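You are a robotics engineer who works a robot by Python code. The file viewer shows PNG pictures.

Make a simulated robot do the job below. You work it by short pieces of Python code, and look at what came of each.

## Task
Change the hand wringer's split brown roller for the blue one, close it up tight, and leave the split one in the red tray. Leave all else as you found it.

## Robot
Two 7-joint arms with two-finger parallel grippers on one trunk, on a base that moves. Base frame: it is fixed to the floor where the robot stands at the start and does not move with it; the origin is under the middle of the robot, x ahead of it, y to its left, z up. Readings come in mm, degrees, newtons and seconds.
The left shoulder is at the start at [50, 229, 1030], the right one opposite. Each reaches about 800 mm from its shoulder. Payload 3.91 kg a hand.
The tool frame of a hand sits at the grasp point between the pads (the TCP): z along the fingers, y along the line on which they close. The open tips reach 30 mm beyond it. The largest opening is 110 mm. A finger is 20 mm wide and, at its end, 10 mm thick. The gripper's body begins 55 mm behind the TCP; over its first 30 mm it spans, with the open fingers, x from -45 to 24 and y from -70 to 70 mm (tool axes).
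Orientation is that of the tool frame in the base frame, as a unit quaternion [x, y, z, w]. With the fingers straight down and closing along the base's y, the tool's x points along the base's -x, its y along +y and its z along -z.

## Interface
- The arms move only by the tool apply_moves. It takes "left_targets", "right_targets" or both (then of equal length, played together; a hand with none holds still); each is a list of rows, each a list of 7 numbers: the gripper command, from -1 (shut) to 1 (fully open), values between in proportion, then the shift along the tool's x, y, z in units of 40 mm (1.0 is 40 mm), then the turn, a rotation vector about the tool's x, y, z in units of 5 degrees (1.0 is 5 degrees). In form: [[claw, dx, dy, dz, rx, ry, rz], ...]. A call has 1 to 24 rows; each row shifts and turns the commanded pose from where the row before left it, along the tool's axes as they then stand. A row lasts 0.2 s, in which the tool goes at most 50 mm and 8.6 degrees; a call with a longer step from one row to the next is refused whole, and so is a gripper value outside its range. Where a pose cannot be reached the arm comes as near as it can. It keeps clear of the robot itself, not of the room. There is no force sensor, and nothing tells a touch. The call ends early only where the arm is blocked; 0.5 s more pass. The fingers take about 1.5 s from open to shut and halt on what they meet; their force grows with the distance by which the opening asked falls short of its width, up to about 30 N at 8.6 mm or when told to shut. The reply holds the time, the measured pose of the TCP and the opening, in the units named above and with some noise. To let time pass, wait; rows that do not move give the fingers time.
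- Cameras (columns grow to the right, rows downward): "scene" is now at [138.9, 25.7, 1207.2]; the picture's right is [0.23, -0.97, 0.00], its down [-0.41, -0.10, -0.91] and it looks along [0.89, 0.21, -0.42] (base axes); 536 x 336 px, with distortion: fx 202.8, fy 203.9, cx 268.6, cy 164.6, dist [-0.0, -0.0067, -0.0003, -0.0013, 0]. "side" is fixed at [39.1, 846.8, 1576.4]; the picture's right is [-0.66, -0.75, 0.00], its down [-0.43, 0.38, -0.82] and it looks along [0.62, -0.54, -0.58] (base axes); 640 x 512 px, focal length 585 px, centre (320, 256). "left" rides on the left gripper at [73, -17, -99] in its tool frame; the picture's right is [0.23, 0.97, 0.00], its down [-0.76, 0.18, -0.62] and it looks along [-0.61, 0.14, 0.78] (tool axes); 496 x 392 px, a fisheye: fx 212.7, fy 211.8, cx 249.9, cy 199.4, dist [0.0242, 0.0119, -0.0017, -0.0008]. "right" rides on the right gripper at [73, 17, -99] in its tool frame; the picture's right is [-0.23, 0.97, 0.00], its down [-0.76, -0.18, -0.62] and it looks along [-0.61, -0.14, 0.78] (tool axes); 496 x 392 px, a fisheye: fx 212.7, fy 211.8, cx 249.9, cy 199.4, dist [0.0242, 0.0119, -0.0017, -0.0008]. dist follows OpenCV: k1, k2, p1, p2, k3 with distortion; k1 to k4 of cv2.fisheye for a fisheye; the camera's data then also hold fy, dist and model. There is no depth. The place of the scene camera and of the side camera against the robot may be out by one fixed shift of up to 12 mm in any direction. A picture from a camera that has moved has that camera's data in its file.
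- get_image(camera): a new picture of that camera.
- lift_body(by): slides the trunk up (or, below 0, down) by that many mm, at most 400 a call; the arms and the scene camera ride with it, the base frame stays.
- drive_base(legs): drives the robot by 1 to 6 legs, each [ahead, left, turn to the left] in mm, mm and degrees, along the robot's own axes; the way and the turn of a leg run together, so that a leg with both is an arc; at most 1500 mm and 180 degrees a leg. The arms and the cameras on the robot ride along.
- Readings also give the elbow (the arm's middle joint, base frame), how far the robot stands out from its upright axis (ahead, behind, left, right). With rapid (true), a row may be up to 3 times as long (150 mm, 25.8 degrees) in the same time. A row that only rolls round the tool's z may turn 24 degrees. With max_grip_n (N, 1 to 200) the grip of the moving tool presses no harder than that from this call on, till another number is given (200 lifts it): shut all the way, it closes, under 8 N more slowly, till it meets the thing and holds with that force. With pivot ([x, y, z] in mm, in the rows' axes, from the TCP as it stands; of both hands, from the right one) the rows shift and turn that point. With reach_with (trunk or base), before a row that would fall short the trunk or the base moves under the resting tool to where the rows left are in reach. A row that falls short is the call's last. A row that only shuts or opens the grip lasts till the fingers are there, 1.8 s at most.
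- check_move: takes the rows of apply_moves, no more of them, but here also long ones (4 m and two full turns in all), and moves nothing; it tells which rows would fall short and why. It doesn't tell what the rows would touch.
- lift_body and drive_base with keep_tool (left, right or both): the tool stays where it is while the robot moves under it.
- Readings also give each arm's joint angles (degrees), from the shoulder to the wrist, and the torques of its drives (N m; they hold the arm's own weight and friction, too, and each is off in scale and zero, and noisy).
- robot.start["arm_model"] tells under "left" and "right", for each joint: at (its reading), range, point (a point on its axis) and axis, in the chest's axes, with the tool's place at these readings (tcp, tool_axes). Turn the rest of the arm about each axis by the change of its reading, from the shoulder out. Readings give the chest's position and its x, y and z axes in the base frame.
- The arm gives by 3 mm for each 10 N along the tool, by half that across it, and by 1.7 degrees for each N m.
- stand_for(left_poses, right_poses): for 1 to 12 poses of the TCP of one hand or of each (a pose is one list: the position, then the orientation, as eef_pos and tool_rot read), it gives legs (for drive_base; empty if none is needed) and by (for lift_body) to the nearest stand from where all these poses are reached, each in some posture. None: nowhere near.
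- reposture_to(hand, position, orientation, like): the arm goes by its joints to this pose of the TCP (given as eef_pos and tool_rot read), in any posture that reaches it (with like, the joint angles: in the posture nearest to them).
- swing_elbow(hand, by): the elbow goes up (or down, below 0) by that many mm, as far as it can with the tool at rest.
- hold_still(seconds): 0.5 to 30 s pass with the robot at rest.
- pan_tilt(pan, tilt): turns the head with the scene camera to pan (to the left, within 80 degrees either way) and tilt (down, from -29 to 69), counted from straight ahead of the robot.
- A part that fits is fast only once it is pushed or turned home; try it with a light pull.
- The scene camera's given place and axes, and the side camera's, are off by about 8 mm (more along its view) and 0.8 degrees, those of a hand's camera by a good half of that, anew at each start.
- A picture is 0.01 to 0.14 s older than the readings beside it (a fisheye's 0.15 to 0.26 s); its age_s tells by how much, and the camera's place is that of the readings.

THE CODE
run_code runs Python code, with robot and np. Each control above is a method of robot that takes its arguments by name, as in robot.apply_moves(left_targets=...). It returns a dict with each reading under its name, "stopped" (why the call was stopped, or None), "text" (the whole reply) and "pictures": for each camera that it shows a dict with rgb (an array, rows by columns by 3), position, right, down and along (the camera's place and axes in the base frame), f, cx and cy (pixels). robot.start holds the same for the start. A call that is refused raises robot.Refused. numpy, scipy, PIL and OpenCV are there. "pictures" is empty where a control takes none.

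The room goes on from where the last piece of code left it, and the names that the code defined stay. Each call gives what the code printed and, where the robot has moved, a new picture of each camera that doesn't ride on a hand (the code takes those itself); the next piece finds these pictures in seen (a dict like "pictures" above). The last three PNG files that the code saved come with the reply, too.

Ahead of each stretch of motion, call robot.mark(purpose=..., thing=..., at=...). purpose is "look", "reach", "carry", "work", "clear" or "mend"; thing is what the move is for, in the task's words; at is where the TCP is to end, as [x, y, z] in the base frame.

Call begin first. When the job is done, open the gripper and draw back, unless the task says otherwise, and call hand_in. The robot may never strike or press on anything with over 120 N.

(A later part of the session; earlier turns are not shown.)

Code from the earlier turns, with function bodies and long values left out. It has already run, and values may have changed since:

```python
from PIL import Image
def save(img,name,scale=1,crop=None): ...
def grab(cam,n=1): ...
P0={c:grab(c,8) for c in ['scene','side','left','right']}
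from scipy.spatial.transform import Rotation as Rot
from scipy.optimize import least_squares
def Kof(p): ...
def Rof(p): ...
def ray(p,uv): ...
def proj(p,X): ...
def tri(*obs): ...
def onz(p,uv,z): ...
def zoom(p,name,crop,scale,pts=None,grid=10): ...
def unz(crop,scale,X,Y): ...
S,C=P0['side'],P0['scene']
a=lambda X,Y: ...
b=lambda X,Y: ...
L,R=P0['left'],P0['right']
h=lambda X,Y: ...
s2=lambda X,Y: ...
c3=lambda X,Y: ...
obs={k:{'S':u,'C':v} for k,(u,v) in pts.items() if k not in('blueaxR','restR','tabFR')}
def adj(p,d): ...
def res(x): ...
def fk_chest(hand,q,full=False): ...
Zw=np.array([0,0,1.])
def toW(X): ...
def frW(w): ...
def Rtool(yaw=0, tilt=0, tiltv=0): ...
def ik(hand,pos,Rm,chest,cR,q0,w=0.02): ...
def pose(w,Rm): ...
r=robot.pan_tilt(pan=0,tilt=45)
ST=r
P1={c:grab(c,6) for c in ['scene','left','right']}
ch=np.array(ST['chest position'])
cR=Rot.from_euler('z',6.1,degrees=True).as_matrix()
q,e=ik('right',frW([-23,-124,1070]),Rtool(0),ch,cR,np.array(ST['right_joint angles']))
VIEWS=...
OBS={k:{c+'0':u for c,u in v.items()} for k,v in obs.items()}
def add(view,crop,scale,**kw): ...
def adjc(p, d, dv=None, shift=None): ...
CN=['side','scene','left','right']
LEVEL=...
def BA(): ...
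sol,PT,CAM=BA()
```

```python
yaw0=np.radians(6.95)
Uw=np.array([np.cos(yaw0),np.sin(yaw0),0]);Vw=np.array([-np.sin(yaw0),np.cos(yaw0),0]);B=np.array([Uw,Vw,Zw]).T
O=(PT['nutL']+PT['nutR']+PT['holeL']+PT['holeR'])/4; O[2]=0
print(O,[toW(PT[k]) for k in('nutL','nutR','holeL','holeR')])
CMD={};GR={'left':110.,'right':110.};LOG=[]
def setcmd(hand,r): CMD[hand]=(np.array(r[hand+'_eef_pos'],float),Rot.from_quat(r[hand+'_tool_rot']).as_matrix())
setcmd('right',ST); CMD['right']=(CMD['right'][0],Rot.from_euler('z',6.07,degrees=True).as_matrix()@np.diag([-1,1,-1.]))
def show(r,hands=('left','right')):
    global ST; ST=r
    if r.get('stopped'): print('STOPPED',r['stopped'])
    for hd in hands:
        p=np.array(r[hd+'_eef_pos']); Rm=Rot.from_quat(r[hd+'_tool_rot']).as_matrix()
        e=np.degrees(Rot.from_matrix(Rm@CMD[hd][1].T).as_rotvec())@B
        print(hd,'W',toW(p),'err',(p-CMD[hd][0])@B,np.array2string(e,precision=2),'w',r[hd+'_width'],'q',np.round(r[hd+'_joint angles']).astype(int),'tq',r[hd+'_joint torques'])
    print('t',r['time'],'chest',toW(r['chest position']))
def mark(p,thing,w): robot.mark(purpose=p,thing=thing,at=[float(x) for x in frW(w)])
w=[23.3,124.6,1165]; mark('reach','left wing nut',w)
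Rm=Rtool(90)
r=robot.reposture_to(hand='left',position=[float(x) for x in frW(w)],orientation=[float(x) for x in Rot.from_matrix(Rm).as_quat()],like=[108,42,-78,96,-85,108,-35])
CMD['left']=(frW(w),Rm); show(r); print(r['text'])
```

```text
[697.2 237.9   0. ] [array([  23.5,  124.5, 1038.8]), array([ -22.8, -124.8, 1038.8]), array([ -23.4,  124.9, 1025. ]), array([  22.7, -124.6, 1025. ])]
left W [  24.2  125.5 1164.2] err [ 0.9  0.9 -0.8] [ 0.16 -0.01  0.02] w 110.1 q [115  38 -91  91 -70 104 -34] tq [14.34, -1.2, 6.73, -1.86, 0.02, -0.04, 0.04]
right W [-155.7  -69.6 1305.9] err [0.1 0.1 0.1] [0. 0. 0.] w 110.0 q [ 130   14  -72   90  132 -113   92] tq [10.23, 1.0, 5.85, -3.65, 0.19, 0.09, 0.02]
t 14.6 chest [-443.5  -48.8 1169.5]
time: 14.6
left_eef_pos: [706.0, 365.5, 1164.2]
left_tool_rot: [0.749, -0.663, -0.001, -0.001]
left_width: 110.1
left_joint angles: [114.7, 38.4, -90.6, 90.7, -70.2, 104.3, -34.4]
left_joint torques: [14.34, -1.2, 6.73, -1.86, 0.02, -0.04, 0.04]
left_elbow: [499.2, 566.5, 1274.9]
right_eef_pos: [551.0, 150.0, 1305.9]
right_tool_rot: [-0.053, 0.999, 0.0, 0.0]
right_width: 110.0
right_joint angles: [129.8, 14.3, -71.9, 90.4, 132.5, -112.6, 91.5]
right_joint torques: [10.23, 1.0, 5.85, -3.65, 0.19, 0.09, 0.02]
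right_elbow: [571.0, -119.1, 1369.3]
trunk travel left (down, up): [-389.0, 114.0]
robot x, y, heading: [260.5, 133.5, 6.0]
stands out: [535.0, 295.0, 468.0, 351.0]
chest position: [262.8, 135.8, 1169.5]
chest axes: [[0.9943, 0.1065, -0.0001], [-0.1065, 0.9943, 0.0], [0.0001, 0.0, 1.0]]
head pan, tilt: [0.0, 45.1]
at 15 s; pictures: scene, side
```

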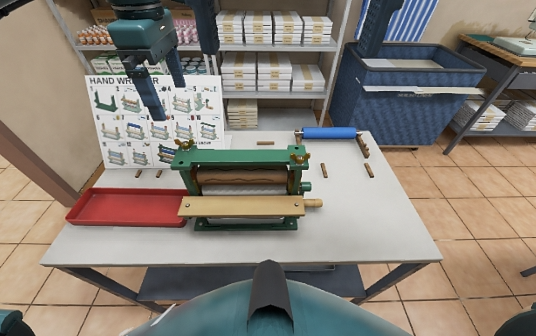

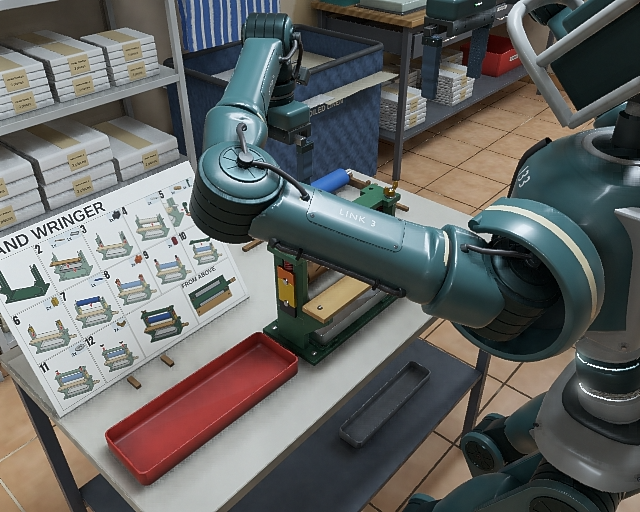

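```python
from scipy.spatial.transform import Slerp
def snap(hand,name=None,n=4):
    # hand picture, with the camera's place taken from the commanded (dead-reckoned) pose as well as from the readings
    p=grab(hand,n); p['cmd']=(CMD[hand][0].copy(),CMD[hand][1].copy()); p['meas']=(np.array(ST[hand+'_eef_pos']),Rot.from_quat(ST[hand+'_tool_rot']).as_matrix()); p['w']=ST[hand+'_width']; p['hand']=hand
    if name: PIC[name]=p
    return p
PIC={}
def path(hand,wps,vmax=40,wmax=7.5,n=None,rnd=25,ease=True):
    # wps: list of (W position, rotation matrix); gives poses one per row, corners rounded, eased in and out
    P=[CMD[hand][0]]+[frW(w) for w,_ in wps]; Q=Rot.from_matrix([CMD[hand][1]]+[Rm for _,Rm in wps])
    seg=[max(np.linalg.norm(P[i+1]-P[i])/vmax,np.degrees((Q[i].inv()*Q[i+1]).magnitude())/wmax,1e-4) for i in range(len(wps))]
    s=np.r_[0,np.cumsum(seg)]; P=np.array(P)
    def pos(t):
        for i in range(1,len(s)-1):
            l0=np.linalg.norm(P[i]-P[i-1]); l1=np.linalg.norm(P[i+1]-P[i])
            if min(l0,l1)<1e-3: continue
            rr=min(rnd,l0*.45,l1*.45); t0=s[i]-seg[i-1]*rr/l0; t1=s[i]+seg[i]*rr/l1
            if rr>0 and t0<t<t1:
                k=(t-t0)/(t1-t0); A=P[i]+(P[i-1]-P[i])*rr/l0; Cc=P[i]+(P[i+1]-P[i])*rr/l1
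                return (1-k)**2*A+2*k*(1-k)*P[i]+k*k*Cc
        return np.array([np.interp(t,s,P[:,k]) for k in range(3)])
    N=n or max(1,int(np.ceil(s[-1]+(1.6 if ease and s[-1]>0.5 else 0))))
    v=np.ones(N)
    if ease and N>=3: v[0]=.5; v[-1]=.35
    if ease and N>=5: v[1]=.9; v[-2]=.7
    T=np.cumsum(v)/v.sum()*s[-1]; T[-1]=s[-1]; sl=Slerp(s,Q)
    return [(pos(t),sl(min(t,s[-1])).as_matrix()) for t in T]
def torows(hand,poses,grips):
    p,Rm=CMD[hand]; rows=[]
    for (p2,R2),g in zip(poses,grips):
        d=Rm.T@(p2-p)/40; rv=np.degrees(Rot.from_matrix(Rm.T@R2).as_rotvec())/5
        d[np.abs(d)<1e-7]=0; rv[np.abs(rv)<1e-7]=0
        rows.append([float(np.clip(g/55-1,-1,1))]+[float(x) for x in d]+[float(x) for x in rv]); p,Rm=p2,R2
    return rows
def play(plans,check=False,quiet=False,**kw):
    # plans: hand -> (poses, grip mm or list)
    N=max(len(v[0]) for v in plans.values()); PL={}
    for hd,(ps,g) in plans.items():
        g=[GR[hd] if g is None else g]*len(ps) if (g is None or np.isscalar(g)) else list(g)
        PL[hd]=(list(ps)+[ps[-1]]*(N-len(ps)),g+[g[-1]]*(N-len(g)))
    if check:
        st=max(1,int(np.ceil(N/24))); idx=list(range(N-1,-1,-st))[::-1]
        r=robot.check_move(**{hd+'_targets':torows(hd,[ps[i] for i in idx],[g[i] for i in idx]) for hd,(ps,g) in PL.items()}); print(r['text']); return r
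    k=int(np.ceil(N/24)); cuts=[int(round(N*i/k)) for i in range(k+1)]
    for i0,i1 in zip(cuts[:-1],cuts[1:]):
        r=robot.apply_moves(**{hd+'_targets':torows(hd,ps[i0:i1],g[i0:i1]) for hd,(ps,g) in PL.items()},**kw)
        for hd,(ps,g) in PL.items(): CMD[hd]=ps[i1-1]; GR[hd]=g[i1-1]
        LOG.append((dict(CMD),{k_:v for k_,v in r.items() if k_!='pictures'}))
        extra=[l for l in r['text'].split('\n') if l.split(':')[0] not in r]
        if extra: print('NOTE',extra)
        if r.get('stopped'):
            show(r,list(PL)); print(r['text']); raise RuntimeError('stopped')
    global ST; ST=r
    if not quiet: show(r,list(PL))
    return r
def go(hand,wps,g=None,check=False,quiet=False,kw={},**k): return play({hand:(path(hand,wps,**k),g)},check=check,quiet=quiet,**kw)
def go2(wl,wr,gl=None,gr=None,check=False,quiet=False,kw={},**k):
    n=max(len(path('left',wl,**k)),len(path('right',wr,**k)))
    return play({'left':(path('left',wl,n=n,**k),gl),'right':(path('right',wr,n=n,**k),gr)},check=check,quiet=quiet,**kw)
def grip(quiet=False,kw={},**g): return play({hd:([CMD[hd]],v) for hd,v in g.items()},quiet=quiet,**kw)
def cw(hand): return toW(CMD[hand][0])
p=snap('left','L2'); save(p['rgb'],'a.png',2.5)
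go2([([23.3,124.6,1112],Rtool(90))],[([-23,-124.7,1200],Rtool(-60)),([-23,-124.7,1112],Rtool(-90))],50,50,check=True)
```

```text
every row is in reach
at 15 s; pictures: scene, side, a.png
```

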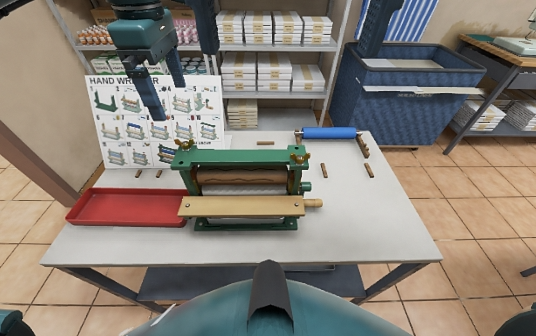

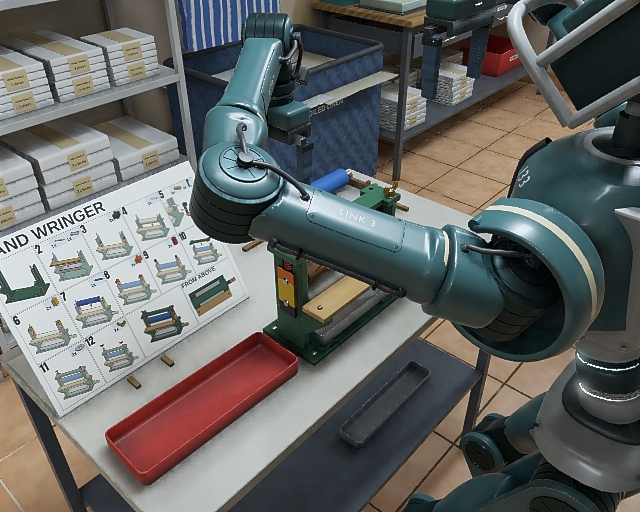

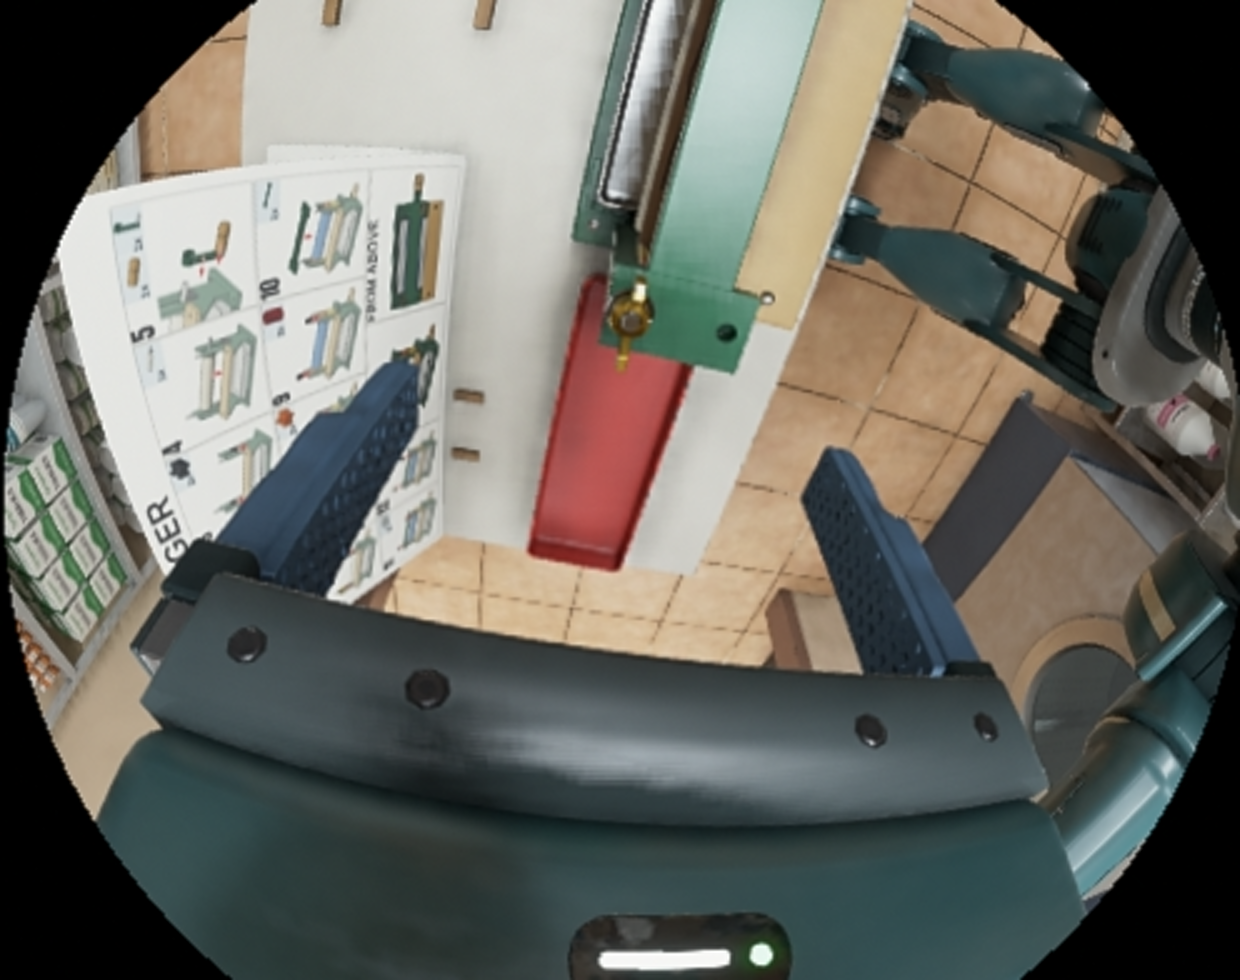

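```python
def wingang(p,u1,u2,z):
    A,Bq=toW(onz(p,u1,z)),toW(onz(p,u2,z)); d=Bq-A; d=d*np.sign(d[1]); return np.degrees(np.arctan2(-d[0],d[1])).round(1),np.linalg.norm(d).round(1),(A+Bq)/2
print(wingang(CAM['L1'],unz((80,95),8,925,738),unz((80,95),8,1048,764),1050))
print(wingang(CAM['C1'],unz((165,130),8,90,86),unz((165,130),8,213,84),1052))
print(wingang(adjc(PIC['L2'],sol.x[12:18]),h(640,285),h(621,366),1050))
print(wingang(CAM['R1'],unz((215,95),8,143,645),unz((215,95),8,272,620),1050))
print(wingang(CAM['C1'],unz((165,130),8,1017,196),unz((165,130),8,1145,194),1052))
mark('reach','wing nuts',[-23,-124.7,1105])
go2([([23.3,124.6,1105],Rtool(92))],[([-23,-124.7,1200],Rtool(-60)),([-23,-124.7,1105],Rtool(-90))],50,50)
p=snap('left','L3'); zoom(p,'a.png',(150,80,350,280),5)
p=snap('right','R3'); zoom(p,'b.png',(150,80,350,280),5)
```

```text
(np.float64(-3.3), np.float64(33.5), array([  20.,  126., 1050.]))
(np.float64(1.4), np.float64(32.7), array([  17.3,  122.5, 1052. ]))
(np.float64(0.8), np.float64(36.7), array([  19.8,  127.8, 1050. ]))
(np.float64(-1.0), np.float64(32.7), array([ -26.2, -123.4, 1050. ]))
(np.float64(1.2), np.float64(32.6), array([ -26.7, -123.5, 1052. ]))
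left W [  23.6  124.1 1105.5] err [ 0.3 -0.5  0.5] [0.17 0.15 0.13] w 50.3 q [109  41 -93  97 -75  98 -31] tq [14.17, -1.12, 6.8, -1.7, -0.06, -0.05, 0.02]
right W [ -24.  -124.2 1104.8] err [-1.   0.5 -0.2] [-0.17 -0.15  0.02] w 49.7 q [ 122   25 -106  100  118  -84  159] tq [13.29, 0.03, 7.03, -3.55, 0.14, 0.01, -0.05]
t 17.8 chest [-444.1  -49.6 1170. ]
at 18 s; pictures: scene, side, a.png, b.png
```

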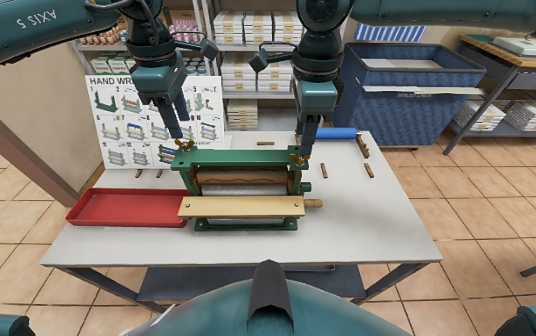

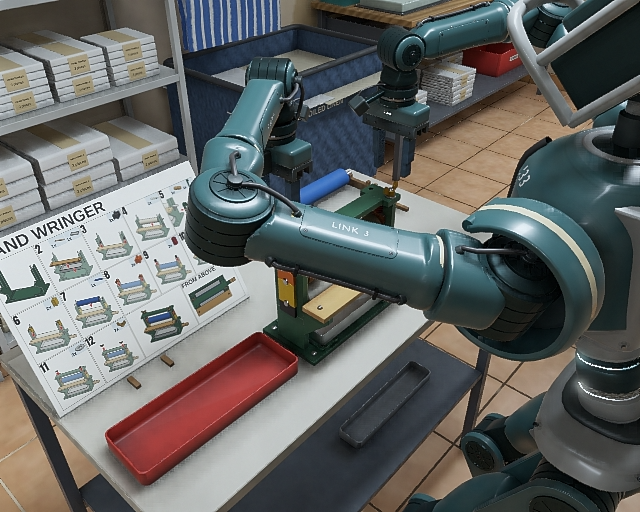

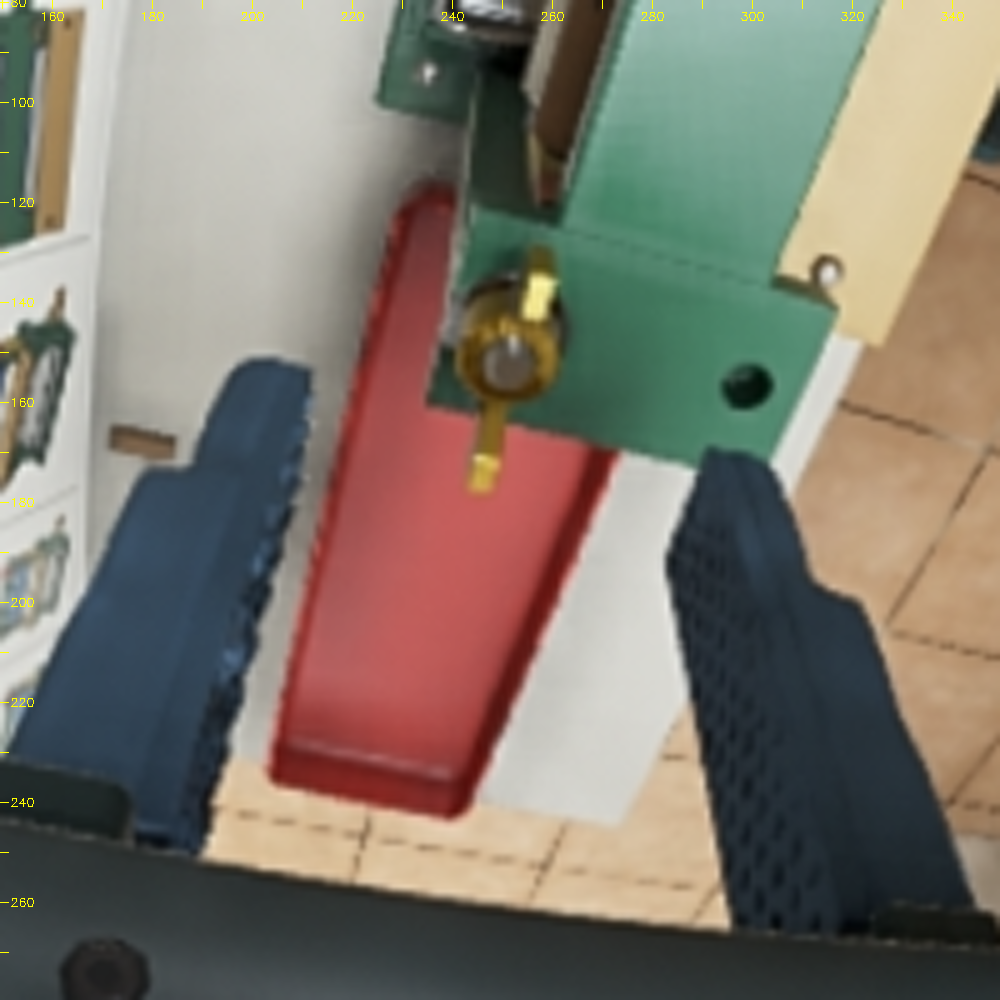

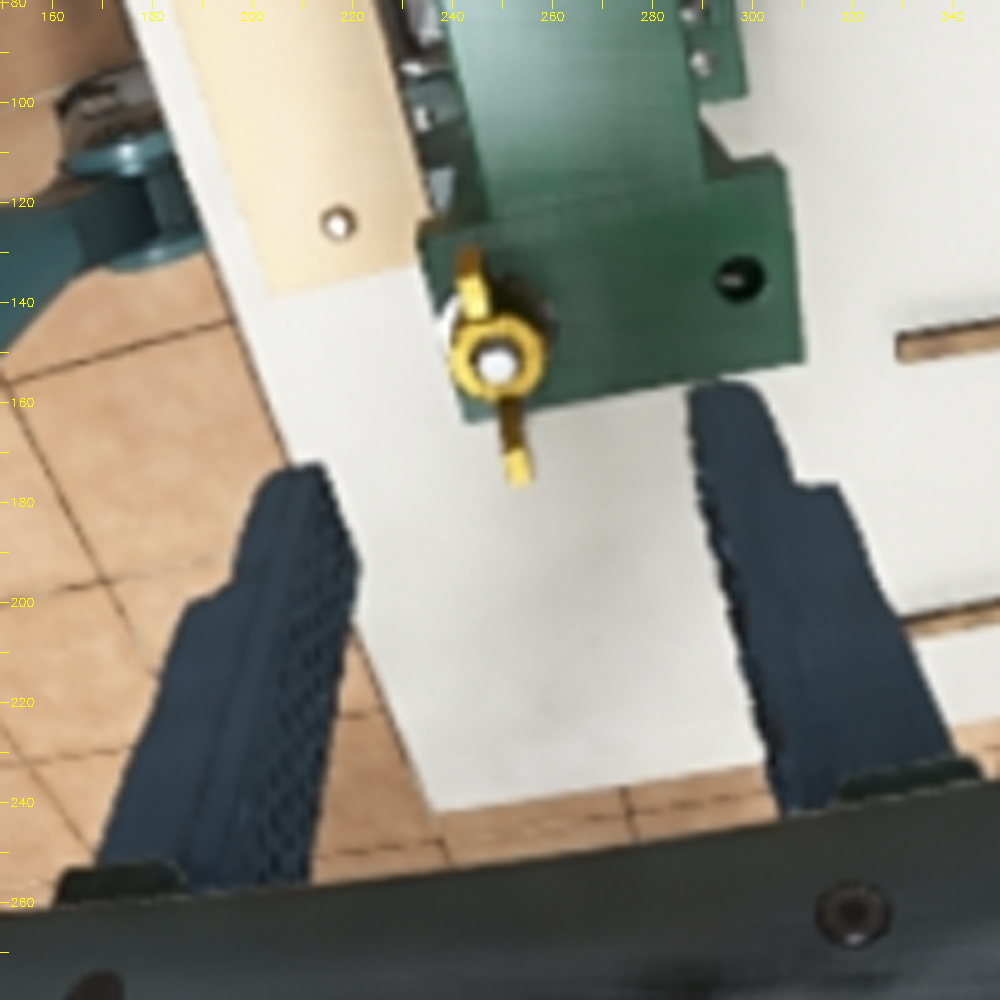

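```python
def toolpts(p,T,src='meas'):
    pos,Rm=p[src]; return pos+np.array(T,float)@Rm.T
for nm,hd in(('L2','left'),('L3','left'),('R3','right')):
    p=PIC[nm]; pos,Rm=p['meas']; print(nm,Rm.T@(p['position']-pos),np.array2string(Rof(p)@Rm,precision=4))
PIC['R1']=dict(P1['right'],meas=(np.array([550.9,149.9,1305.8]),Rot.from_euler('z',6.07,degrees=True).as_matrix()@np.diag([-1,1,-1.])),w=110.,hand='right')
def tips(p): return [[x,s*p['w']/2,30] for s in(-1,1) for x in(10,-10)]
def tile(items,name,cols=2):
    ims=[]
    for p,crop,sc,pts_ in items:
        zoom(p,'_t.png',crop,sc,pts_); ims.append(np.array(Image.open('_t.png')))
    H=max(i.shape[0] for i in ims);Wd=max(i.shape[1] for i in ims); rows=-(-len(ims)//cols)
    out=np.zeros((H*rows,Wd*cols,3),np.uint8)
    for k,i in enumerate(ims): out[(k//cols)*H:(k//cols)*H+i.shape[0],(k%cols)*Wd:(k%cols)*Wd+i.shape[1]]=i
    import os; os.remove('_t.png'); Image.fromarray(out).save(name)
def pp(nm): return proj(PIC[nm],toolpts(PIC[nm],tips(PIC[nm])))
for nm in('L2','L3','R1','R3'): print(nm,pp(nm).ravel())
tile([(PIC['L2'],(130,130,190,190),10,pp('L2')),(PIC['L2'],(305,165,365,225),10,pp('L2')),(PIC['L3'],(175,140,235,200),10,pp('L3')),(PIC['L3'],(270,155,330,215),10,pp('L3'))],'a.png')
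tile([(PIC['R1'],(140,165,200,225),10,pp('R1')),(PIC['R1'],(315,135,375,195),10,pp('R1')),(PIC['R3'],(180,160,240,220),10,pp('R3')),(PIC['R3'],(270,140,330,200),10,pp('R3'))],'b.png')
```

```text
L2 [ 75.5 -15.4 -99.6] [[ 0.2287  0.9735  0.0004]
 [-0.7618  0.1792 -0.6225]
 [-0.6061  0.142   0.7826]]
L3 [  75.2  -14.9 -100.5] [[ 0.2246  0.9744  0.0038]
 [-0.7612  0.1778 -0.6237]
 [-0.6084  0.1372  0.7817]]
R3 [ 72.7  17.8 -98. ] [[-0.2282  0.9736 -0.0012]
 [-0.761  -0.1791 -0.6235]
 [-0.6073 -0.1413  0.7818]]
L2 [171.3 144.  170.4 168.6 322.4 175.  312.2 195.8]
L3 [214.2 150.  210.5 174.3 285.2 164.6 276.9 187. ]
R1 [173.7 175.4 184.1 196.2 325.8 144.3 326.8 169.2]
R3 [210.2 164.2 219.  187.  281.6 149.2 285.8 174.1]
at 18 s; pictures: a.png, b.png
```

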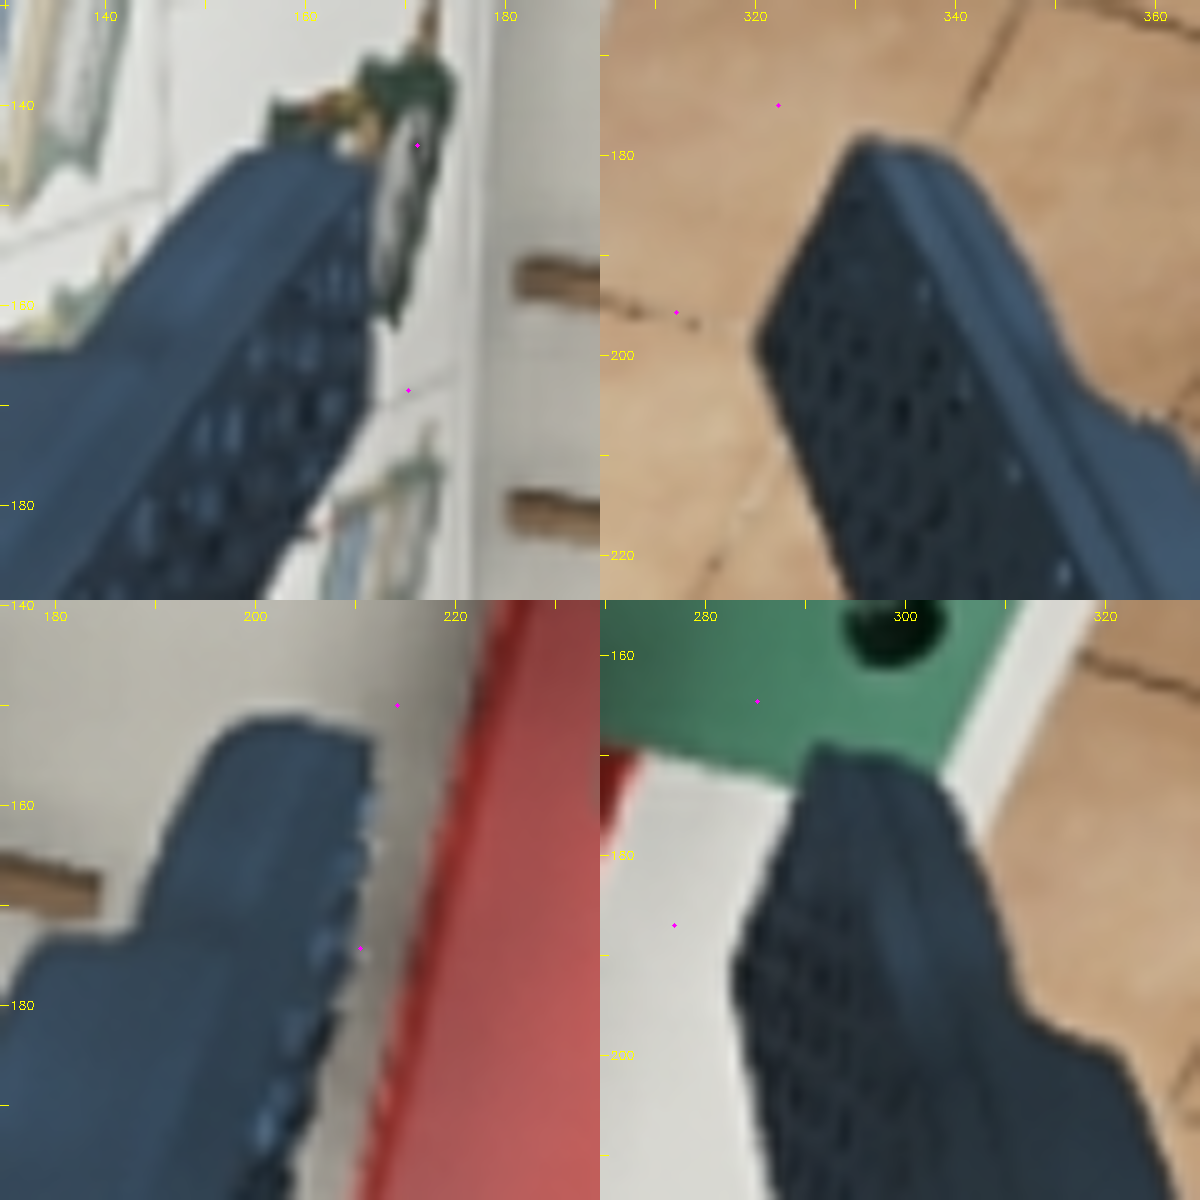

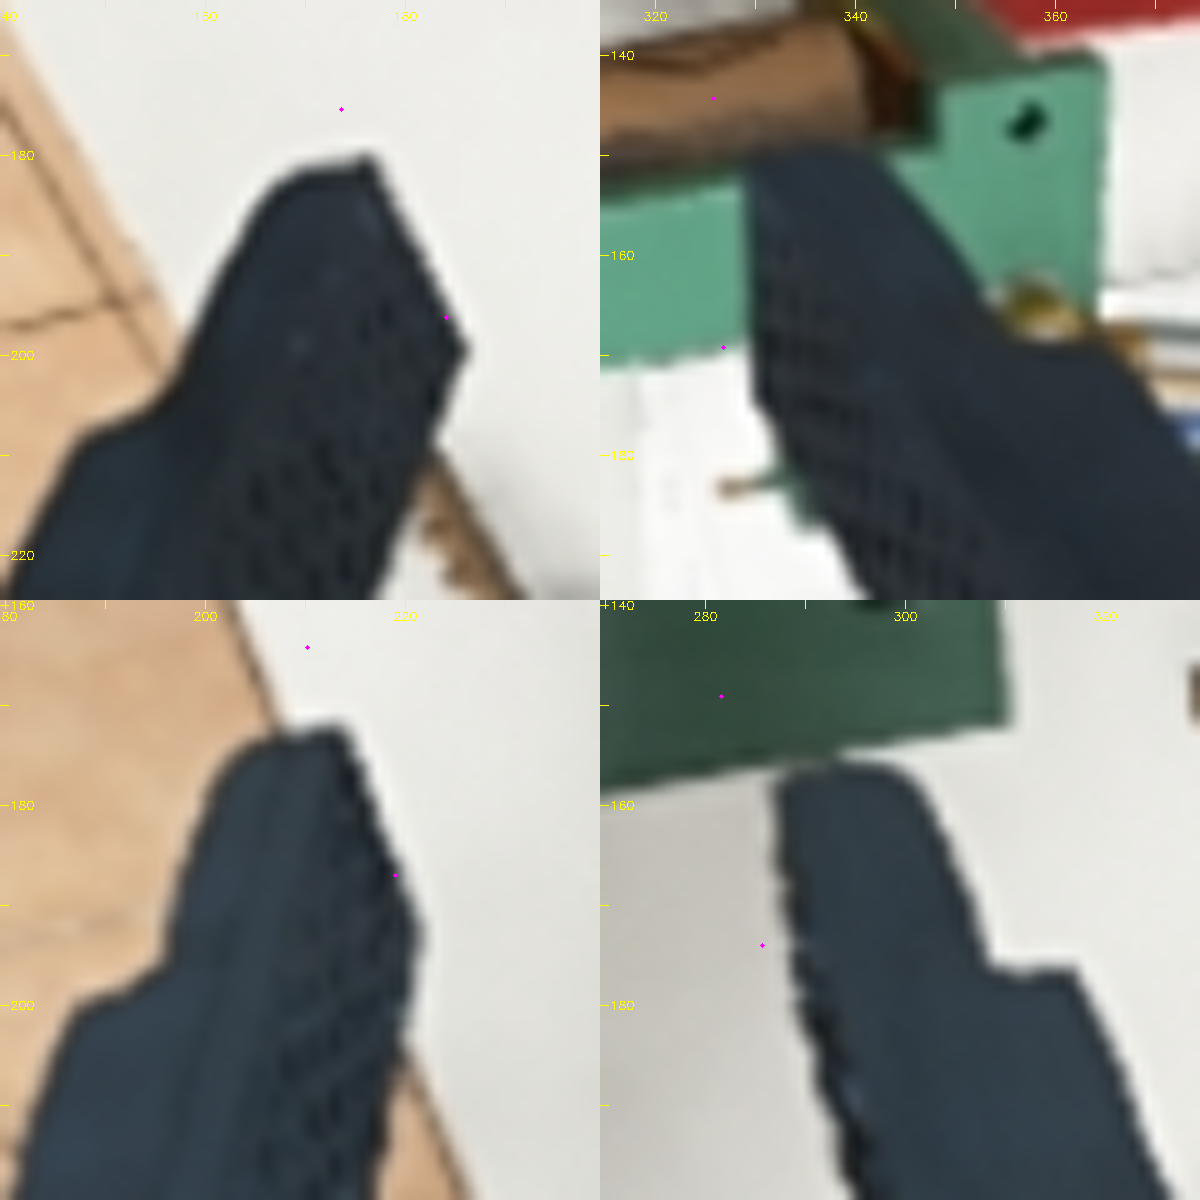

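```python
MNT={'left':(np.array([73.,-17,-99]),np.array([[0.2272,0.9739,0],[-0.7611,0.1776,-0.6238],[-0.6075,0.1417,0.7816]])),
     'right':(np.array([73.,17,-99]),np.array([[-0.2272,0.9739,0],[-0.7611,-0.1776,-0.6238],[-0.6075,-0.1417,0.7816]]))}
for k in MNT:
    U_,_,V_=np.linalg.svd(MNT[k][1]); MNT[k]=(MNT[k][0],U_@V_)
def camon(hand,pos,Rm):
    q={k:v for k,v in P0[hand].items() if k!='rgb'}; q['position']=pos+Rm@MNT[hand][0]; q['right'],q['down'],q['along']=MNT[hand][1]@Rm.T; return q
def fromcam(p):
    Rm=Rof(p).T@MNT[p['hand']][1]; return p['position']-Rm@MNT[p['hand']][0],Rm
def bestpose(p,wc=2):
    a_,b_,c_=p['cmd'],p['meas'],fromcam(p); w=np.array([wc,1,1.]); w/=w.sum()
    return w[0]*a_[0]+w[1]*b_[0]+w[2]*c_[0],Rot.from_matrix([a_[1],b_[1],c_[1]]).mean(weights=[0.2*wc+1e-6,1,1]).as_matrix()
for nm in('L2','L3','R3'):
    p=PIC[nm]; print(nm,toW(p['cmd'][0]),toW(p['meas'][0]),toW(fromcam(p)[0]),[np.round(np.degrees(Rot.from_matrix(x@p['cmd'][1].T).as_rotvec())@B,2) for x in(p['meas'][1],fromcam(p)[1])])
    VIEWS[nm]=(p['hand'],dict(camon(p['hand'],*bestpose(p)),rgb=p['rgb']))
add('L3',(150,80),5,nutL=(510,364),holeL=(747,386),boardscrewL=(826,271),basescrewBL=(428,72),barFLtop=(772,478),barBLtop=(426,404),boardFL=(882,346))
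del OBS['barFLtop']['L3']
add('R3',(150,80),5,nutR=(496,362),holeR=(740,278),boardscrewR=(338,223),basescrewBR=(701,62),barBRtop=(805,361),barFRtop=(466,423),boardFR=(270,297))
add('L2',(0,0),2.5,nutL=(630,322),holeL=(727,333),boardscrewL=(768,298),basescrewBL=(593,224),barFLtop=(736,373),barBLtop=(601,343),boardFL=(794,329),rest1=(466,454),rest2=(469,396),tabFL=(695,575))
add('S0',(230,160),5,basescrewBL=(223,838),barBLtop=(187,426),barFRtop=(853,173))
add('R1',(215,95),8,barBRtop=(197,774),barFRtop=(131,560),barFLtop=(1204,366))
add('C1',(165,130),8,barBRtop=(1115,123),barFRtop=(1151,290))
add('L1',(80,95),8,barBRtop=(162,604),barFLtop=(1092,537))
FO={'left':[(110.1,-1,1,unz((130,130),10,372,168)),(110.1,-1,-1,unz((130,130),10,374,405)),(110.1,1,1,unz((305,165),10,262,133)),(110.1,1,-1,unz((305,165),10,153,348)),
            (50.3,-1,1,unz((175,140),10,375,137)),(50.3,1,1,unz((270,155),10,215,142)),(50.3,1,-1,unz((270,155),10,130,370))],
    'right':[(110,-1,1,unz((140,165),10,372,153)),(110,-1,-1,unz((140,165),10,470,352)),(110,1,1,unz((315,135),10,145,160)),(110,1,-1,unz((315,135),10,152,400)),
            (49.7,-1,1,unz((180,160),10,345,122)),(49.7,-1,-1,unz((180,160),10,423,335)),(49.7,1,1,unz((270,140),10,172,178))]}
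LEVEL+=[('barFLtop','holeL'),('barBLtop','holeL'),('barBRtop','holeR'),('barFRtop','holeR'),('basescrewBL','basescrewFL')]
def BA(x0=None):
    names=[k for k in OBS if len(OBS[k])>1]; vs=list(VIEWS)
    X0=np.array([tri(*[(VIEWS[c][1],u) for c,u in OBS[k].items()])[0] for k in names])
    byv={v:[(i,OBS[k][v]) for i,k in enumerate(names) if v in OBS[k]] for v in vs}
    n0=30+6*len(vs); T0={hd:camon(hd,np.zeros(3),np.eye(3)) for hd in MNT}
    def cam(x,j):
        c,p=VIEWS[vs[j]]; i=CN.index(c); return adjc(p,x[6*i:6*i+6],x[30+6*j:36+6*j],x[24:27] if i<2 else None)
    def res(x):
        X=x[n0:].reshape(-1,3); r=[]
        for j,v in enumerate(vs):
            if byv[v]: r.append(((proj(cam(x,j),X[[i for i,_ in byv[v]]])-np.array([u for _,u in byv[v]]))/0.45).ravel())
            r.append(x[30+6*j:36+6*j]/(np.array([1.3,1.3,1.1,.13,.13,.13]) if v[1:] in('0','1') else np.array([.6,.6,.6,.12,.12,.12])))
        for i in range(4): r.append(x[6*i:6*i+6]/(np.array([5,5,10,.5,.5,.5]) if i<2 else np.array([3,3,6,.3,.3,.3])))
        for i,hd in((2,'left'),(3,'right')):
            T=np.array([[sx*(10+x[27]),sy*(w/2+x[28]),30+x[29]] for w,sy,sx,_ in FO[hd]])
            r.append(((proj(adjc(T0[hd],x[6*i:6*i+6]),T)-np.array([f[3] for f in FO[hd]]))/.5).ravel())
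        r.append(x[27:30]/np.array([1,.7,2.5]))
        r.append(x[24:27]/6); D=dict(zip(names,X))
        r.append([(D[p_][2]-D[q_][2])/.4 for p_,q_ in LEVEL]+[D['footFR'][2]/6,D['footFL'][2]/6])
        return np.concatenate(r)
    s=least_squares(res,np.r_[np.zeros(n0),X0.ravel()],loss='soft_l1',f_scale=1.5)
    return s,dict(zip(names,s.x[n0:].reshape(-1,3))),{v:cam(s.x,j) for j,v in enumerate(vs)}
def report():
    print(sol.cost);print(np.array2string(sol.x[:24].reshape(4,6),precision=2),sol.x[24:27],'finger',sol.x[27:30])
    for j,v in enumerate(VIEWS): print(v,sol.x[30+6*j:33+6*j]@B,np.array2string(sol.x[33+6*j:36+6*j]@B,precision=2))
    for k in PT: print(k,toW(PT[k]),{v:float(np.linalg.norm(proj(CAM[v],PT[k])-u).round(1)) for v,u in OBS[k].items()})
sol,PT,CAM=BA(); report()
```

```text
L2 [  23.3  124.6 1165. ] [  24.2  125.5 1164.2] [  22.6  122.8 1164.7] [array([ 0.2, -0. ,  0. ]), array([ 0.1, -0.1,  0.1])]
L3 [  23.3  124.6 1105. ] [  23.6  124.1 1105.5] [  22.2  121.9 1107. ] [array([0.2, 0.1, 0.1]), array([ 0.2, -0.1, -0. ])]
R3 [ -23.  -124.7 1105. ] [ -24.  -124.2 1104.8] [ -23.1 -124.4 1103.7] [array([-0.2, -0.1,  0. ]), array([-0.2, -0.2, -0. ])]
71.6248542187777
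[[ -0.24  11.5    0.58   0.23  -0.34   0.34]
 [  2.88  -4.56 -22.99  -0.54   0.17  -0.44]
 [  1.08  -3.     5.31  -0.09  -0.32   0.18]
 [ -2.15  -2.74  -5.7    0.25   0.12  -0.34]] [-0.8  0.5  0.8] finger [-0.3  1.  -2.8]
S0 [-0.1  0.2 -0.3] [ 0.01 -0.03  0.01]
C0 [ 0.2 -0.8  0.1] [0.02 0.01 0.02]
L0 [0.4 0.5 0.1] [-0.05 -0.01  0.07]
R0 [0.  0.3 0.6] [-0.03  0.04  0.03]
C1 [-0.1  0.6  0.2] [-0.05  0.02 -0.01]
L1 [ 0.2  1.4 -0.1] [ 0.08 -0.01 -0.03]
R1 [ 0.5 -0.4  0.4] [ 0.04 -0.04 -0.02]
L2 [-0.  -0.3 -0.2] [-0.02  0.    0.  ]
L3 [-0.3 -0.1 -0. ] [-0.01  0.02  0.  ]
R3 [ 0.1  0.1 -0.1] [ 0.01 -0.04 -0.01]
boardscrewL [-69.6 126.7 930.8] {'S0': 0.1, 'C0': 0.4, 'L0': 0.3, 'L1': 0.1, 'R1': 0.3, 'C1': 0.3, 'L3': 0.4, 'L2': 0.2}
boardscrewR [ -69.3 -123.1  930.9] {'S0': 0.3, 'C0': 0.1, 'L0': 0.3, 'L1': 0.1, 'R1': 0.1, 'C1': 0.1, 'R3': 0.1}
basescrewFL [-54.3 127.1 814.8] {'S0': 0.3, 'C0': 0.3, 'L0': 0.3, 'R0': 0.9, 'C1': 0.2}
basescrewFR [ -54.7 -121.9  814.8] {'S0': 0.5, 'C0': 0.2, 'L0': 0.4, 'R0': 0.5, 'C1': 0.3}
holeL [ -25.7  126.8 1023.5] {'S0': 0.1, 'C0': 0.5, 'L1': 0.5, 'R1': 0.1, 'C1': 0.3, 'L3': 0.1, 'L2': 0.2}
nutL [  20.2  127.2 1038.5] {'S0': 0.4, 'C0': 0.4, 'L1': 0.6, 'C1': 0.6, 'L3': 0.2, 'L2': 0.4}
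barFLtop [ -37.   145.8 1023.3] {'S0': 0.2, 'C0': 0.2, 'C1': 0.5, 'L2': 0.3, 'R1': 0.4, 'L1': 0.3}
boardFL [-94.9 143.4 928.6] {'S0': 0.9, 'C0': 0.7, 'L1': 0.3, 'R1': 0.8, 'C1': 0.1, 'L3': 0.3, 'L2': 0.6}
boardFR [ -94.4 -139.3  928.7] {'S0': 0.3, 'C0': 0.2, 'L1': 0.4, 'R1': 0.2, 'C1': 0.3, 'R3': 0.3}
baseFL [-68.2 142.6 802.7] {'S0': 0.8, 'C0': 0.6, 'C1': 0.7}
baseFR [ -67.6 -138.6  802.8] {'S0': 0.2, 'C0': 0.5, 'C1': 0.1}
tabFR [-150.1 -501.   802. ] {'L0': 0.7, 'R0': 0.5, 'S0': 0.3, 'C0': 1.2, 'L1': 0.3, 'R1': 1.4, 'C1': 0.3}
tabFL [-153.1  506.9  802.3] {'L0': 0.2, 'R0': 0.1, 'C0': 1.8, 'L1': 0.5, 'R1': 0.7, 'L2': 0.3}
footFR [-129.  -484.9   -2.8] {'L0': 0.4, 'R0': 0.3, 'S0': 0.2}
footFL [-130.6  489.7    0.9] {'L0': 0.2, 'R0': 0.2}
shelfFR [-137.3 -463.3  362.4] {'L0': 0.4, 'R0': 1.0, 'S0': 0.3}
cardtop [ 309.8   87.5 1067.9] {'S0': 0.2, 'C0': 0.5, 'C1': 0.4}
rest1 [136.8 383.  807.3] {'S0': 0.1, 'C0': 0.3, 'L0': 0.2, 'R0': 0.3, 'L1': 0.1, 'R1': 0.1, 'C1': 0.6, 'L2': 0.3}
rest2 [136.6 312.5 807.8] {'S0': 0.0, 'C0': 0.1, 'L0': 0.2, 'R0': 0.2, 'L1': 0.2, 'R1': 0.5, 'C1': 0.6, 'L2': 0.2}
nutR [ -25.7 -123.3 1038.5] {'S0': 0.5, 'L1': 0.3, 'R1': 0.2, 'C1': 0.3, 'R3': 0.2}
holeR [  20.4 -122.9 1023.5] {'S0': 0.2, 'L1': 0.3, 'R1': 0.3, 'C1': 0.1, 'R3': 0.2}
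basescrewBL [ 49.1 127.  814.9] {'L3': 0.2, 'L2': 0.5, 'S0': 0.2}
barBLtop [  30.5  146.3 1023.4] {'L3': 0.5, 'L2': 0.5, 'S0': 0.3}
barBRtop [  31.  -142.3 1023.5] {'R3': 0.0, 'R1': 0.2, 'C1': 0.1, 'L1': 0.3}
barFRtop [ -36.3 -142.1 1023.5] {'R3': 0.2, 'S0': 0.1, 'R1': 1.5, 'C1': 0.3}
at 18 s; pictures: none, as the robot has not moved
```

```python
Oold=O.copy()
O=(PT['nutL']+PT['nutR']+PT['holeL']+PT['holeR'])/4; O[2]=0
print(O,[toW(PT[k]) for k in('nutL','nutR','holeL','holeR')])
DM={'left':sol.x[12:18].copy(),'right':sol.x[18:24].copy()}; DSC=sol.x[6:12].copy(); DSI=sol.x[0:6].copy(); DSH=sol.x[24:27].copy()
def hc(p,wc=2): return adjc(dict(camon(p['hand'],*bestpose(p,wc)),rgb=p['rgb']),DM[p['hand']])
def tc(hand): return adjc(camon(hand,np.zeros(3),np.eye(3)),DM[hand])
NUT={'left':np.array([23,125.,0]),'right':np.array([-23,-125.,0])}
def at(hd,z,du=0,dv=0): return NUT[hd]+[du,dv,z]
mark('reach','wing nuts',at('right',1056.5))
go2([(at('left',1085),Rtool(90)),(at('left',1056.5),Rtool(90))],[(at('right',1085),Rtool(-90)),(at('right',1056.5),Rtool(-90))],48,48,vmax=20)
def circ(c,r,n=16): return [frW(np.array(c)+[r*np.cos(t),r*np.sin(t),0]) for t in np.arange(n)*2*np.pi/n]
it=[]
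for hd,nm in(('left','L4'),('right','R4')):
    p=snap(hd,nm); c=hc(p); it.append((p,(190,130,310,250),6,proj(c,circ(at(hd,1038.5),4)+circ(at(hd,1023.5),10))))
tile(it,'a.png')
```

```text
[694.2 239.6   0. ] [array([  22.9,  125.2, 1038.5]), array([ -23. , -125.2, 1038.5]), array([ -23. ,  124.9, 1023.5]), array([  23.1, -124.9, 1023.5])]
left W [  22.6  124.6 1054.8] err [-0.4 -0.4 -1.7] [ 0.24 -0.1   0.02] w 48.2 q [105  43 -96 101 -79  92 -32] tq [13.96, -0.97, 6.84, -1.29, -0.07, -0.05, 0.02]
right W [ -22.6 -124.2 1056.5] err [0.4 0.8 0. ] [-0.17 -0.15  0.02] w 48.4 q [ 118   25 -110  103  113  -78  161] tq [13.22, -0.2, 7.01, -2.89, 0.1, 0.09, 0.01]
t 19.2 chest [-441.2  -51.5 1170. ]
at 19 s; pictures: scene, side, a.png
```

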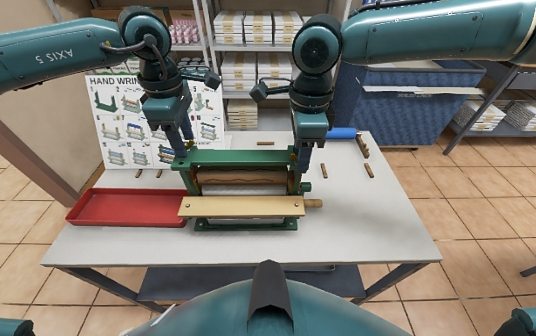

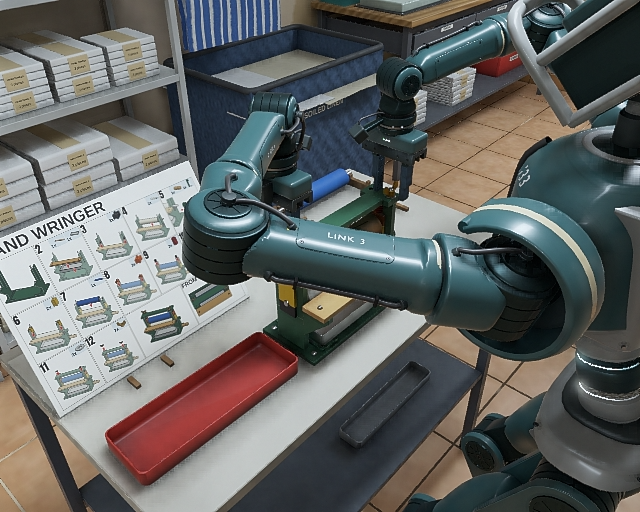

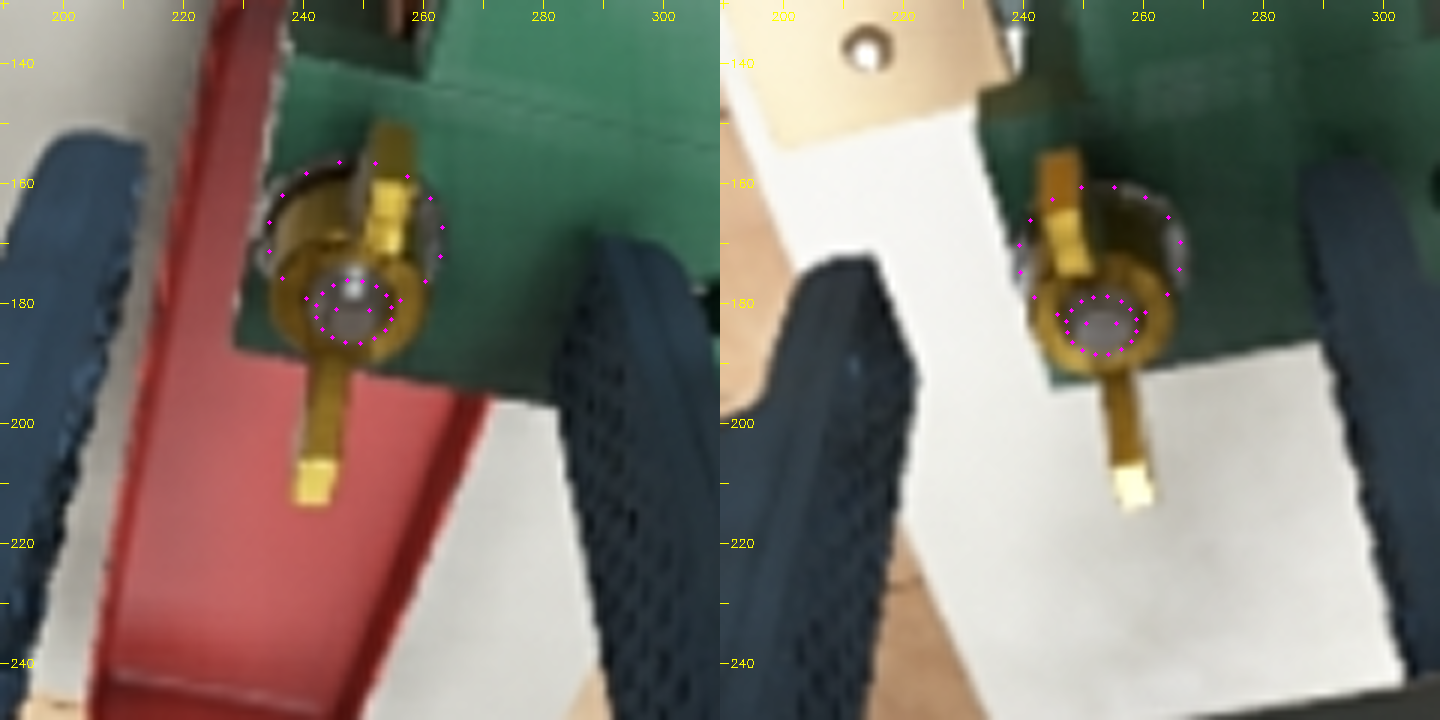

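```python
YAW={'left':90.,'right':-90.}
def rollposes(hd,dyaw,dz=0,step=22,n=None):
    N=n or max(2,int(np.ceil(abs(dyaw)/step+1.0))); v=np.ones(N)
    if N>=4: v[0]=.5; v[-1]=.5
    T=np.cumsum(v)/v.sum(); p0=CMD[hd][0]; R0=CMD[hd][1]
    return [(p0+[0,0,dz*t],Rot.from_euler('z',dyaw*t,degrees=True).as_matrix()@R0) for t in T]
def roll(dy,dz=0,g=None,hands=('left','right'),step=22,quiet=False,check=False):
    dyv=dy if isinstance(dy,dict) else {hd:dy for hd in hands}; dzv=dz if isinstance(dz,dict) else {hd:dz for hd in dyv}
    n=max(len(rollposes(hd,d,0,step)) for hd,d in dyv.items())
    kw={'rapid':True} if any(dzv.values()) and not check else {}
    r=play({hd:(rollposes(hd,d,dzv[hd],n=n),g) for hd,d in dyv.items()},quiet=quiet,check=check,**kw)
    if not check:
        for hd,d in dyv.items(): YAW[hd]+=d
    return r
def nutpics(name='a.png',tag=None,ztop=1038.5,hands=('left','right'),crop=(190,125,310,245),marks=True):
    it=[]
    for hd in hands:
        p=snap(hd,(hd[0].upper()+tag) if tag else None); c=hc(p); it.append((p,crop,6,proj(c,circ(at(hd,ztop),4)) if marks else None))
    tile(it,name)
roll(180,check=True)
mark('work','wing nuts',at('right',1056.5))
grip(left=0,right=0)
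nutpics('a.png','5')
roll(180,step=18)
nutpics('b.png','6')
```

```text
every row is in reach
left W [  23.4  126.1 1056.6] err [0.4 1.1 0.1] [ 0.23 -0.26  0.02] w 15.6 q [105  43 -96 101 -79  92 -32] tq [14.16, -1.69, 6.72, -0.9, 0.2, 0.23, -0.02]
right W [ -22.2 -124.2 1056.4] err [ 0.8  0.8 -0.1] [-0.17 -0.15  0.02] w 16.1 q [ 118   24 -110  103  113  -78  161] tq [13.36, -0.34, 7.24, -2.6, 0.26, -0.02, 0.0]
t 20.2 chest [-441.   -51.6 1170. ]
left W [  23.5  126.3 1057. ] err [0.5 1.3 0.5] [ 0.15 -0.17  0.18] w 14.8 q [ 114   41 -108  100  -73   86  146] tq [13.5, -2.05, 7.44, -1.61, 0.18, -0.37, 0.04]
right W [ -23.2 -124.3 1057.8] err [-0.2  0.7  1.3] [ 0.24 -0.1   0.02] w 14.8 q [104  27 -93 103 103 -90 -15] tq [13.32, -0.75, 7.71, -1.81, 0.18, -0.06, -0.05]
t 22.8 chest [-441.1  -51.3 1171.4]
at 23 s; pictures: scene, side, a.png, b.png
```

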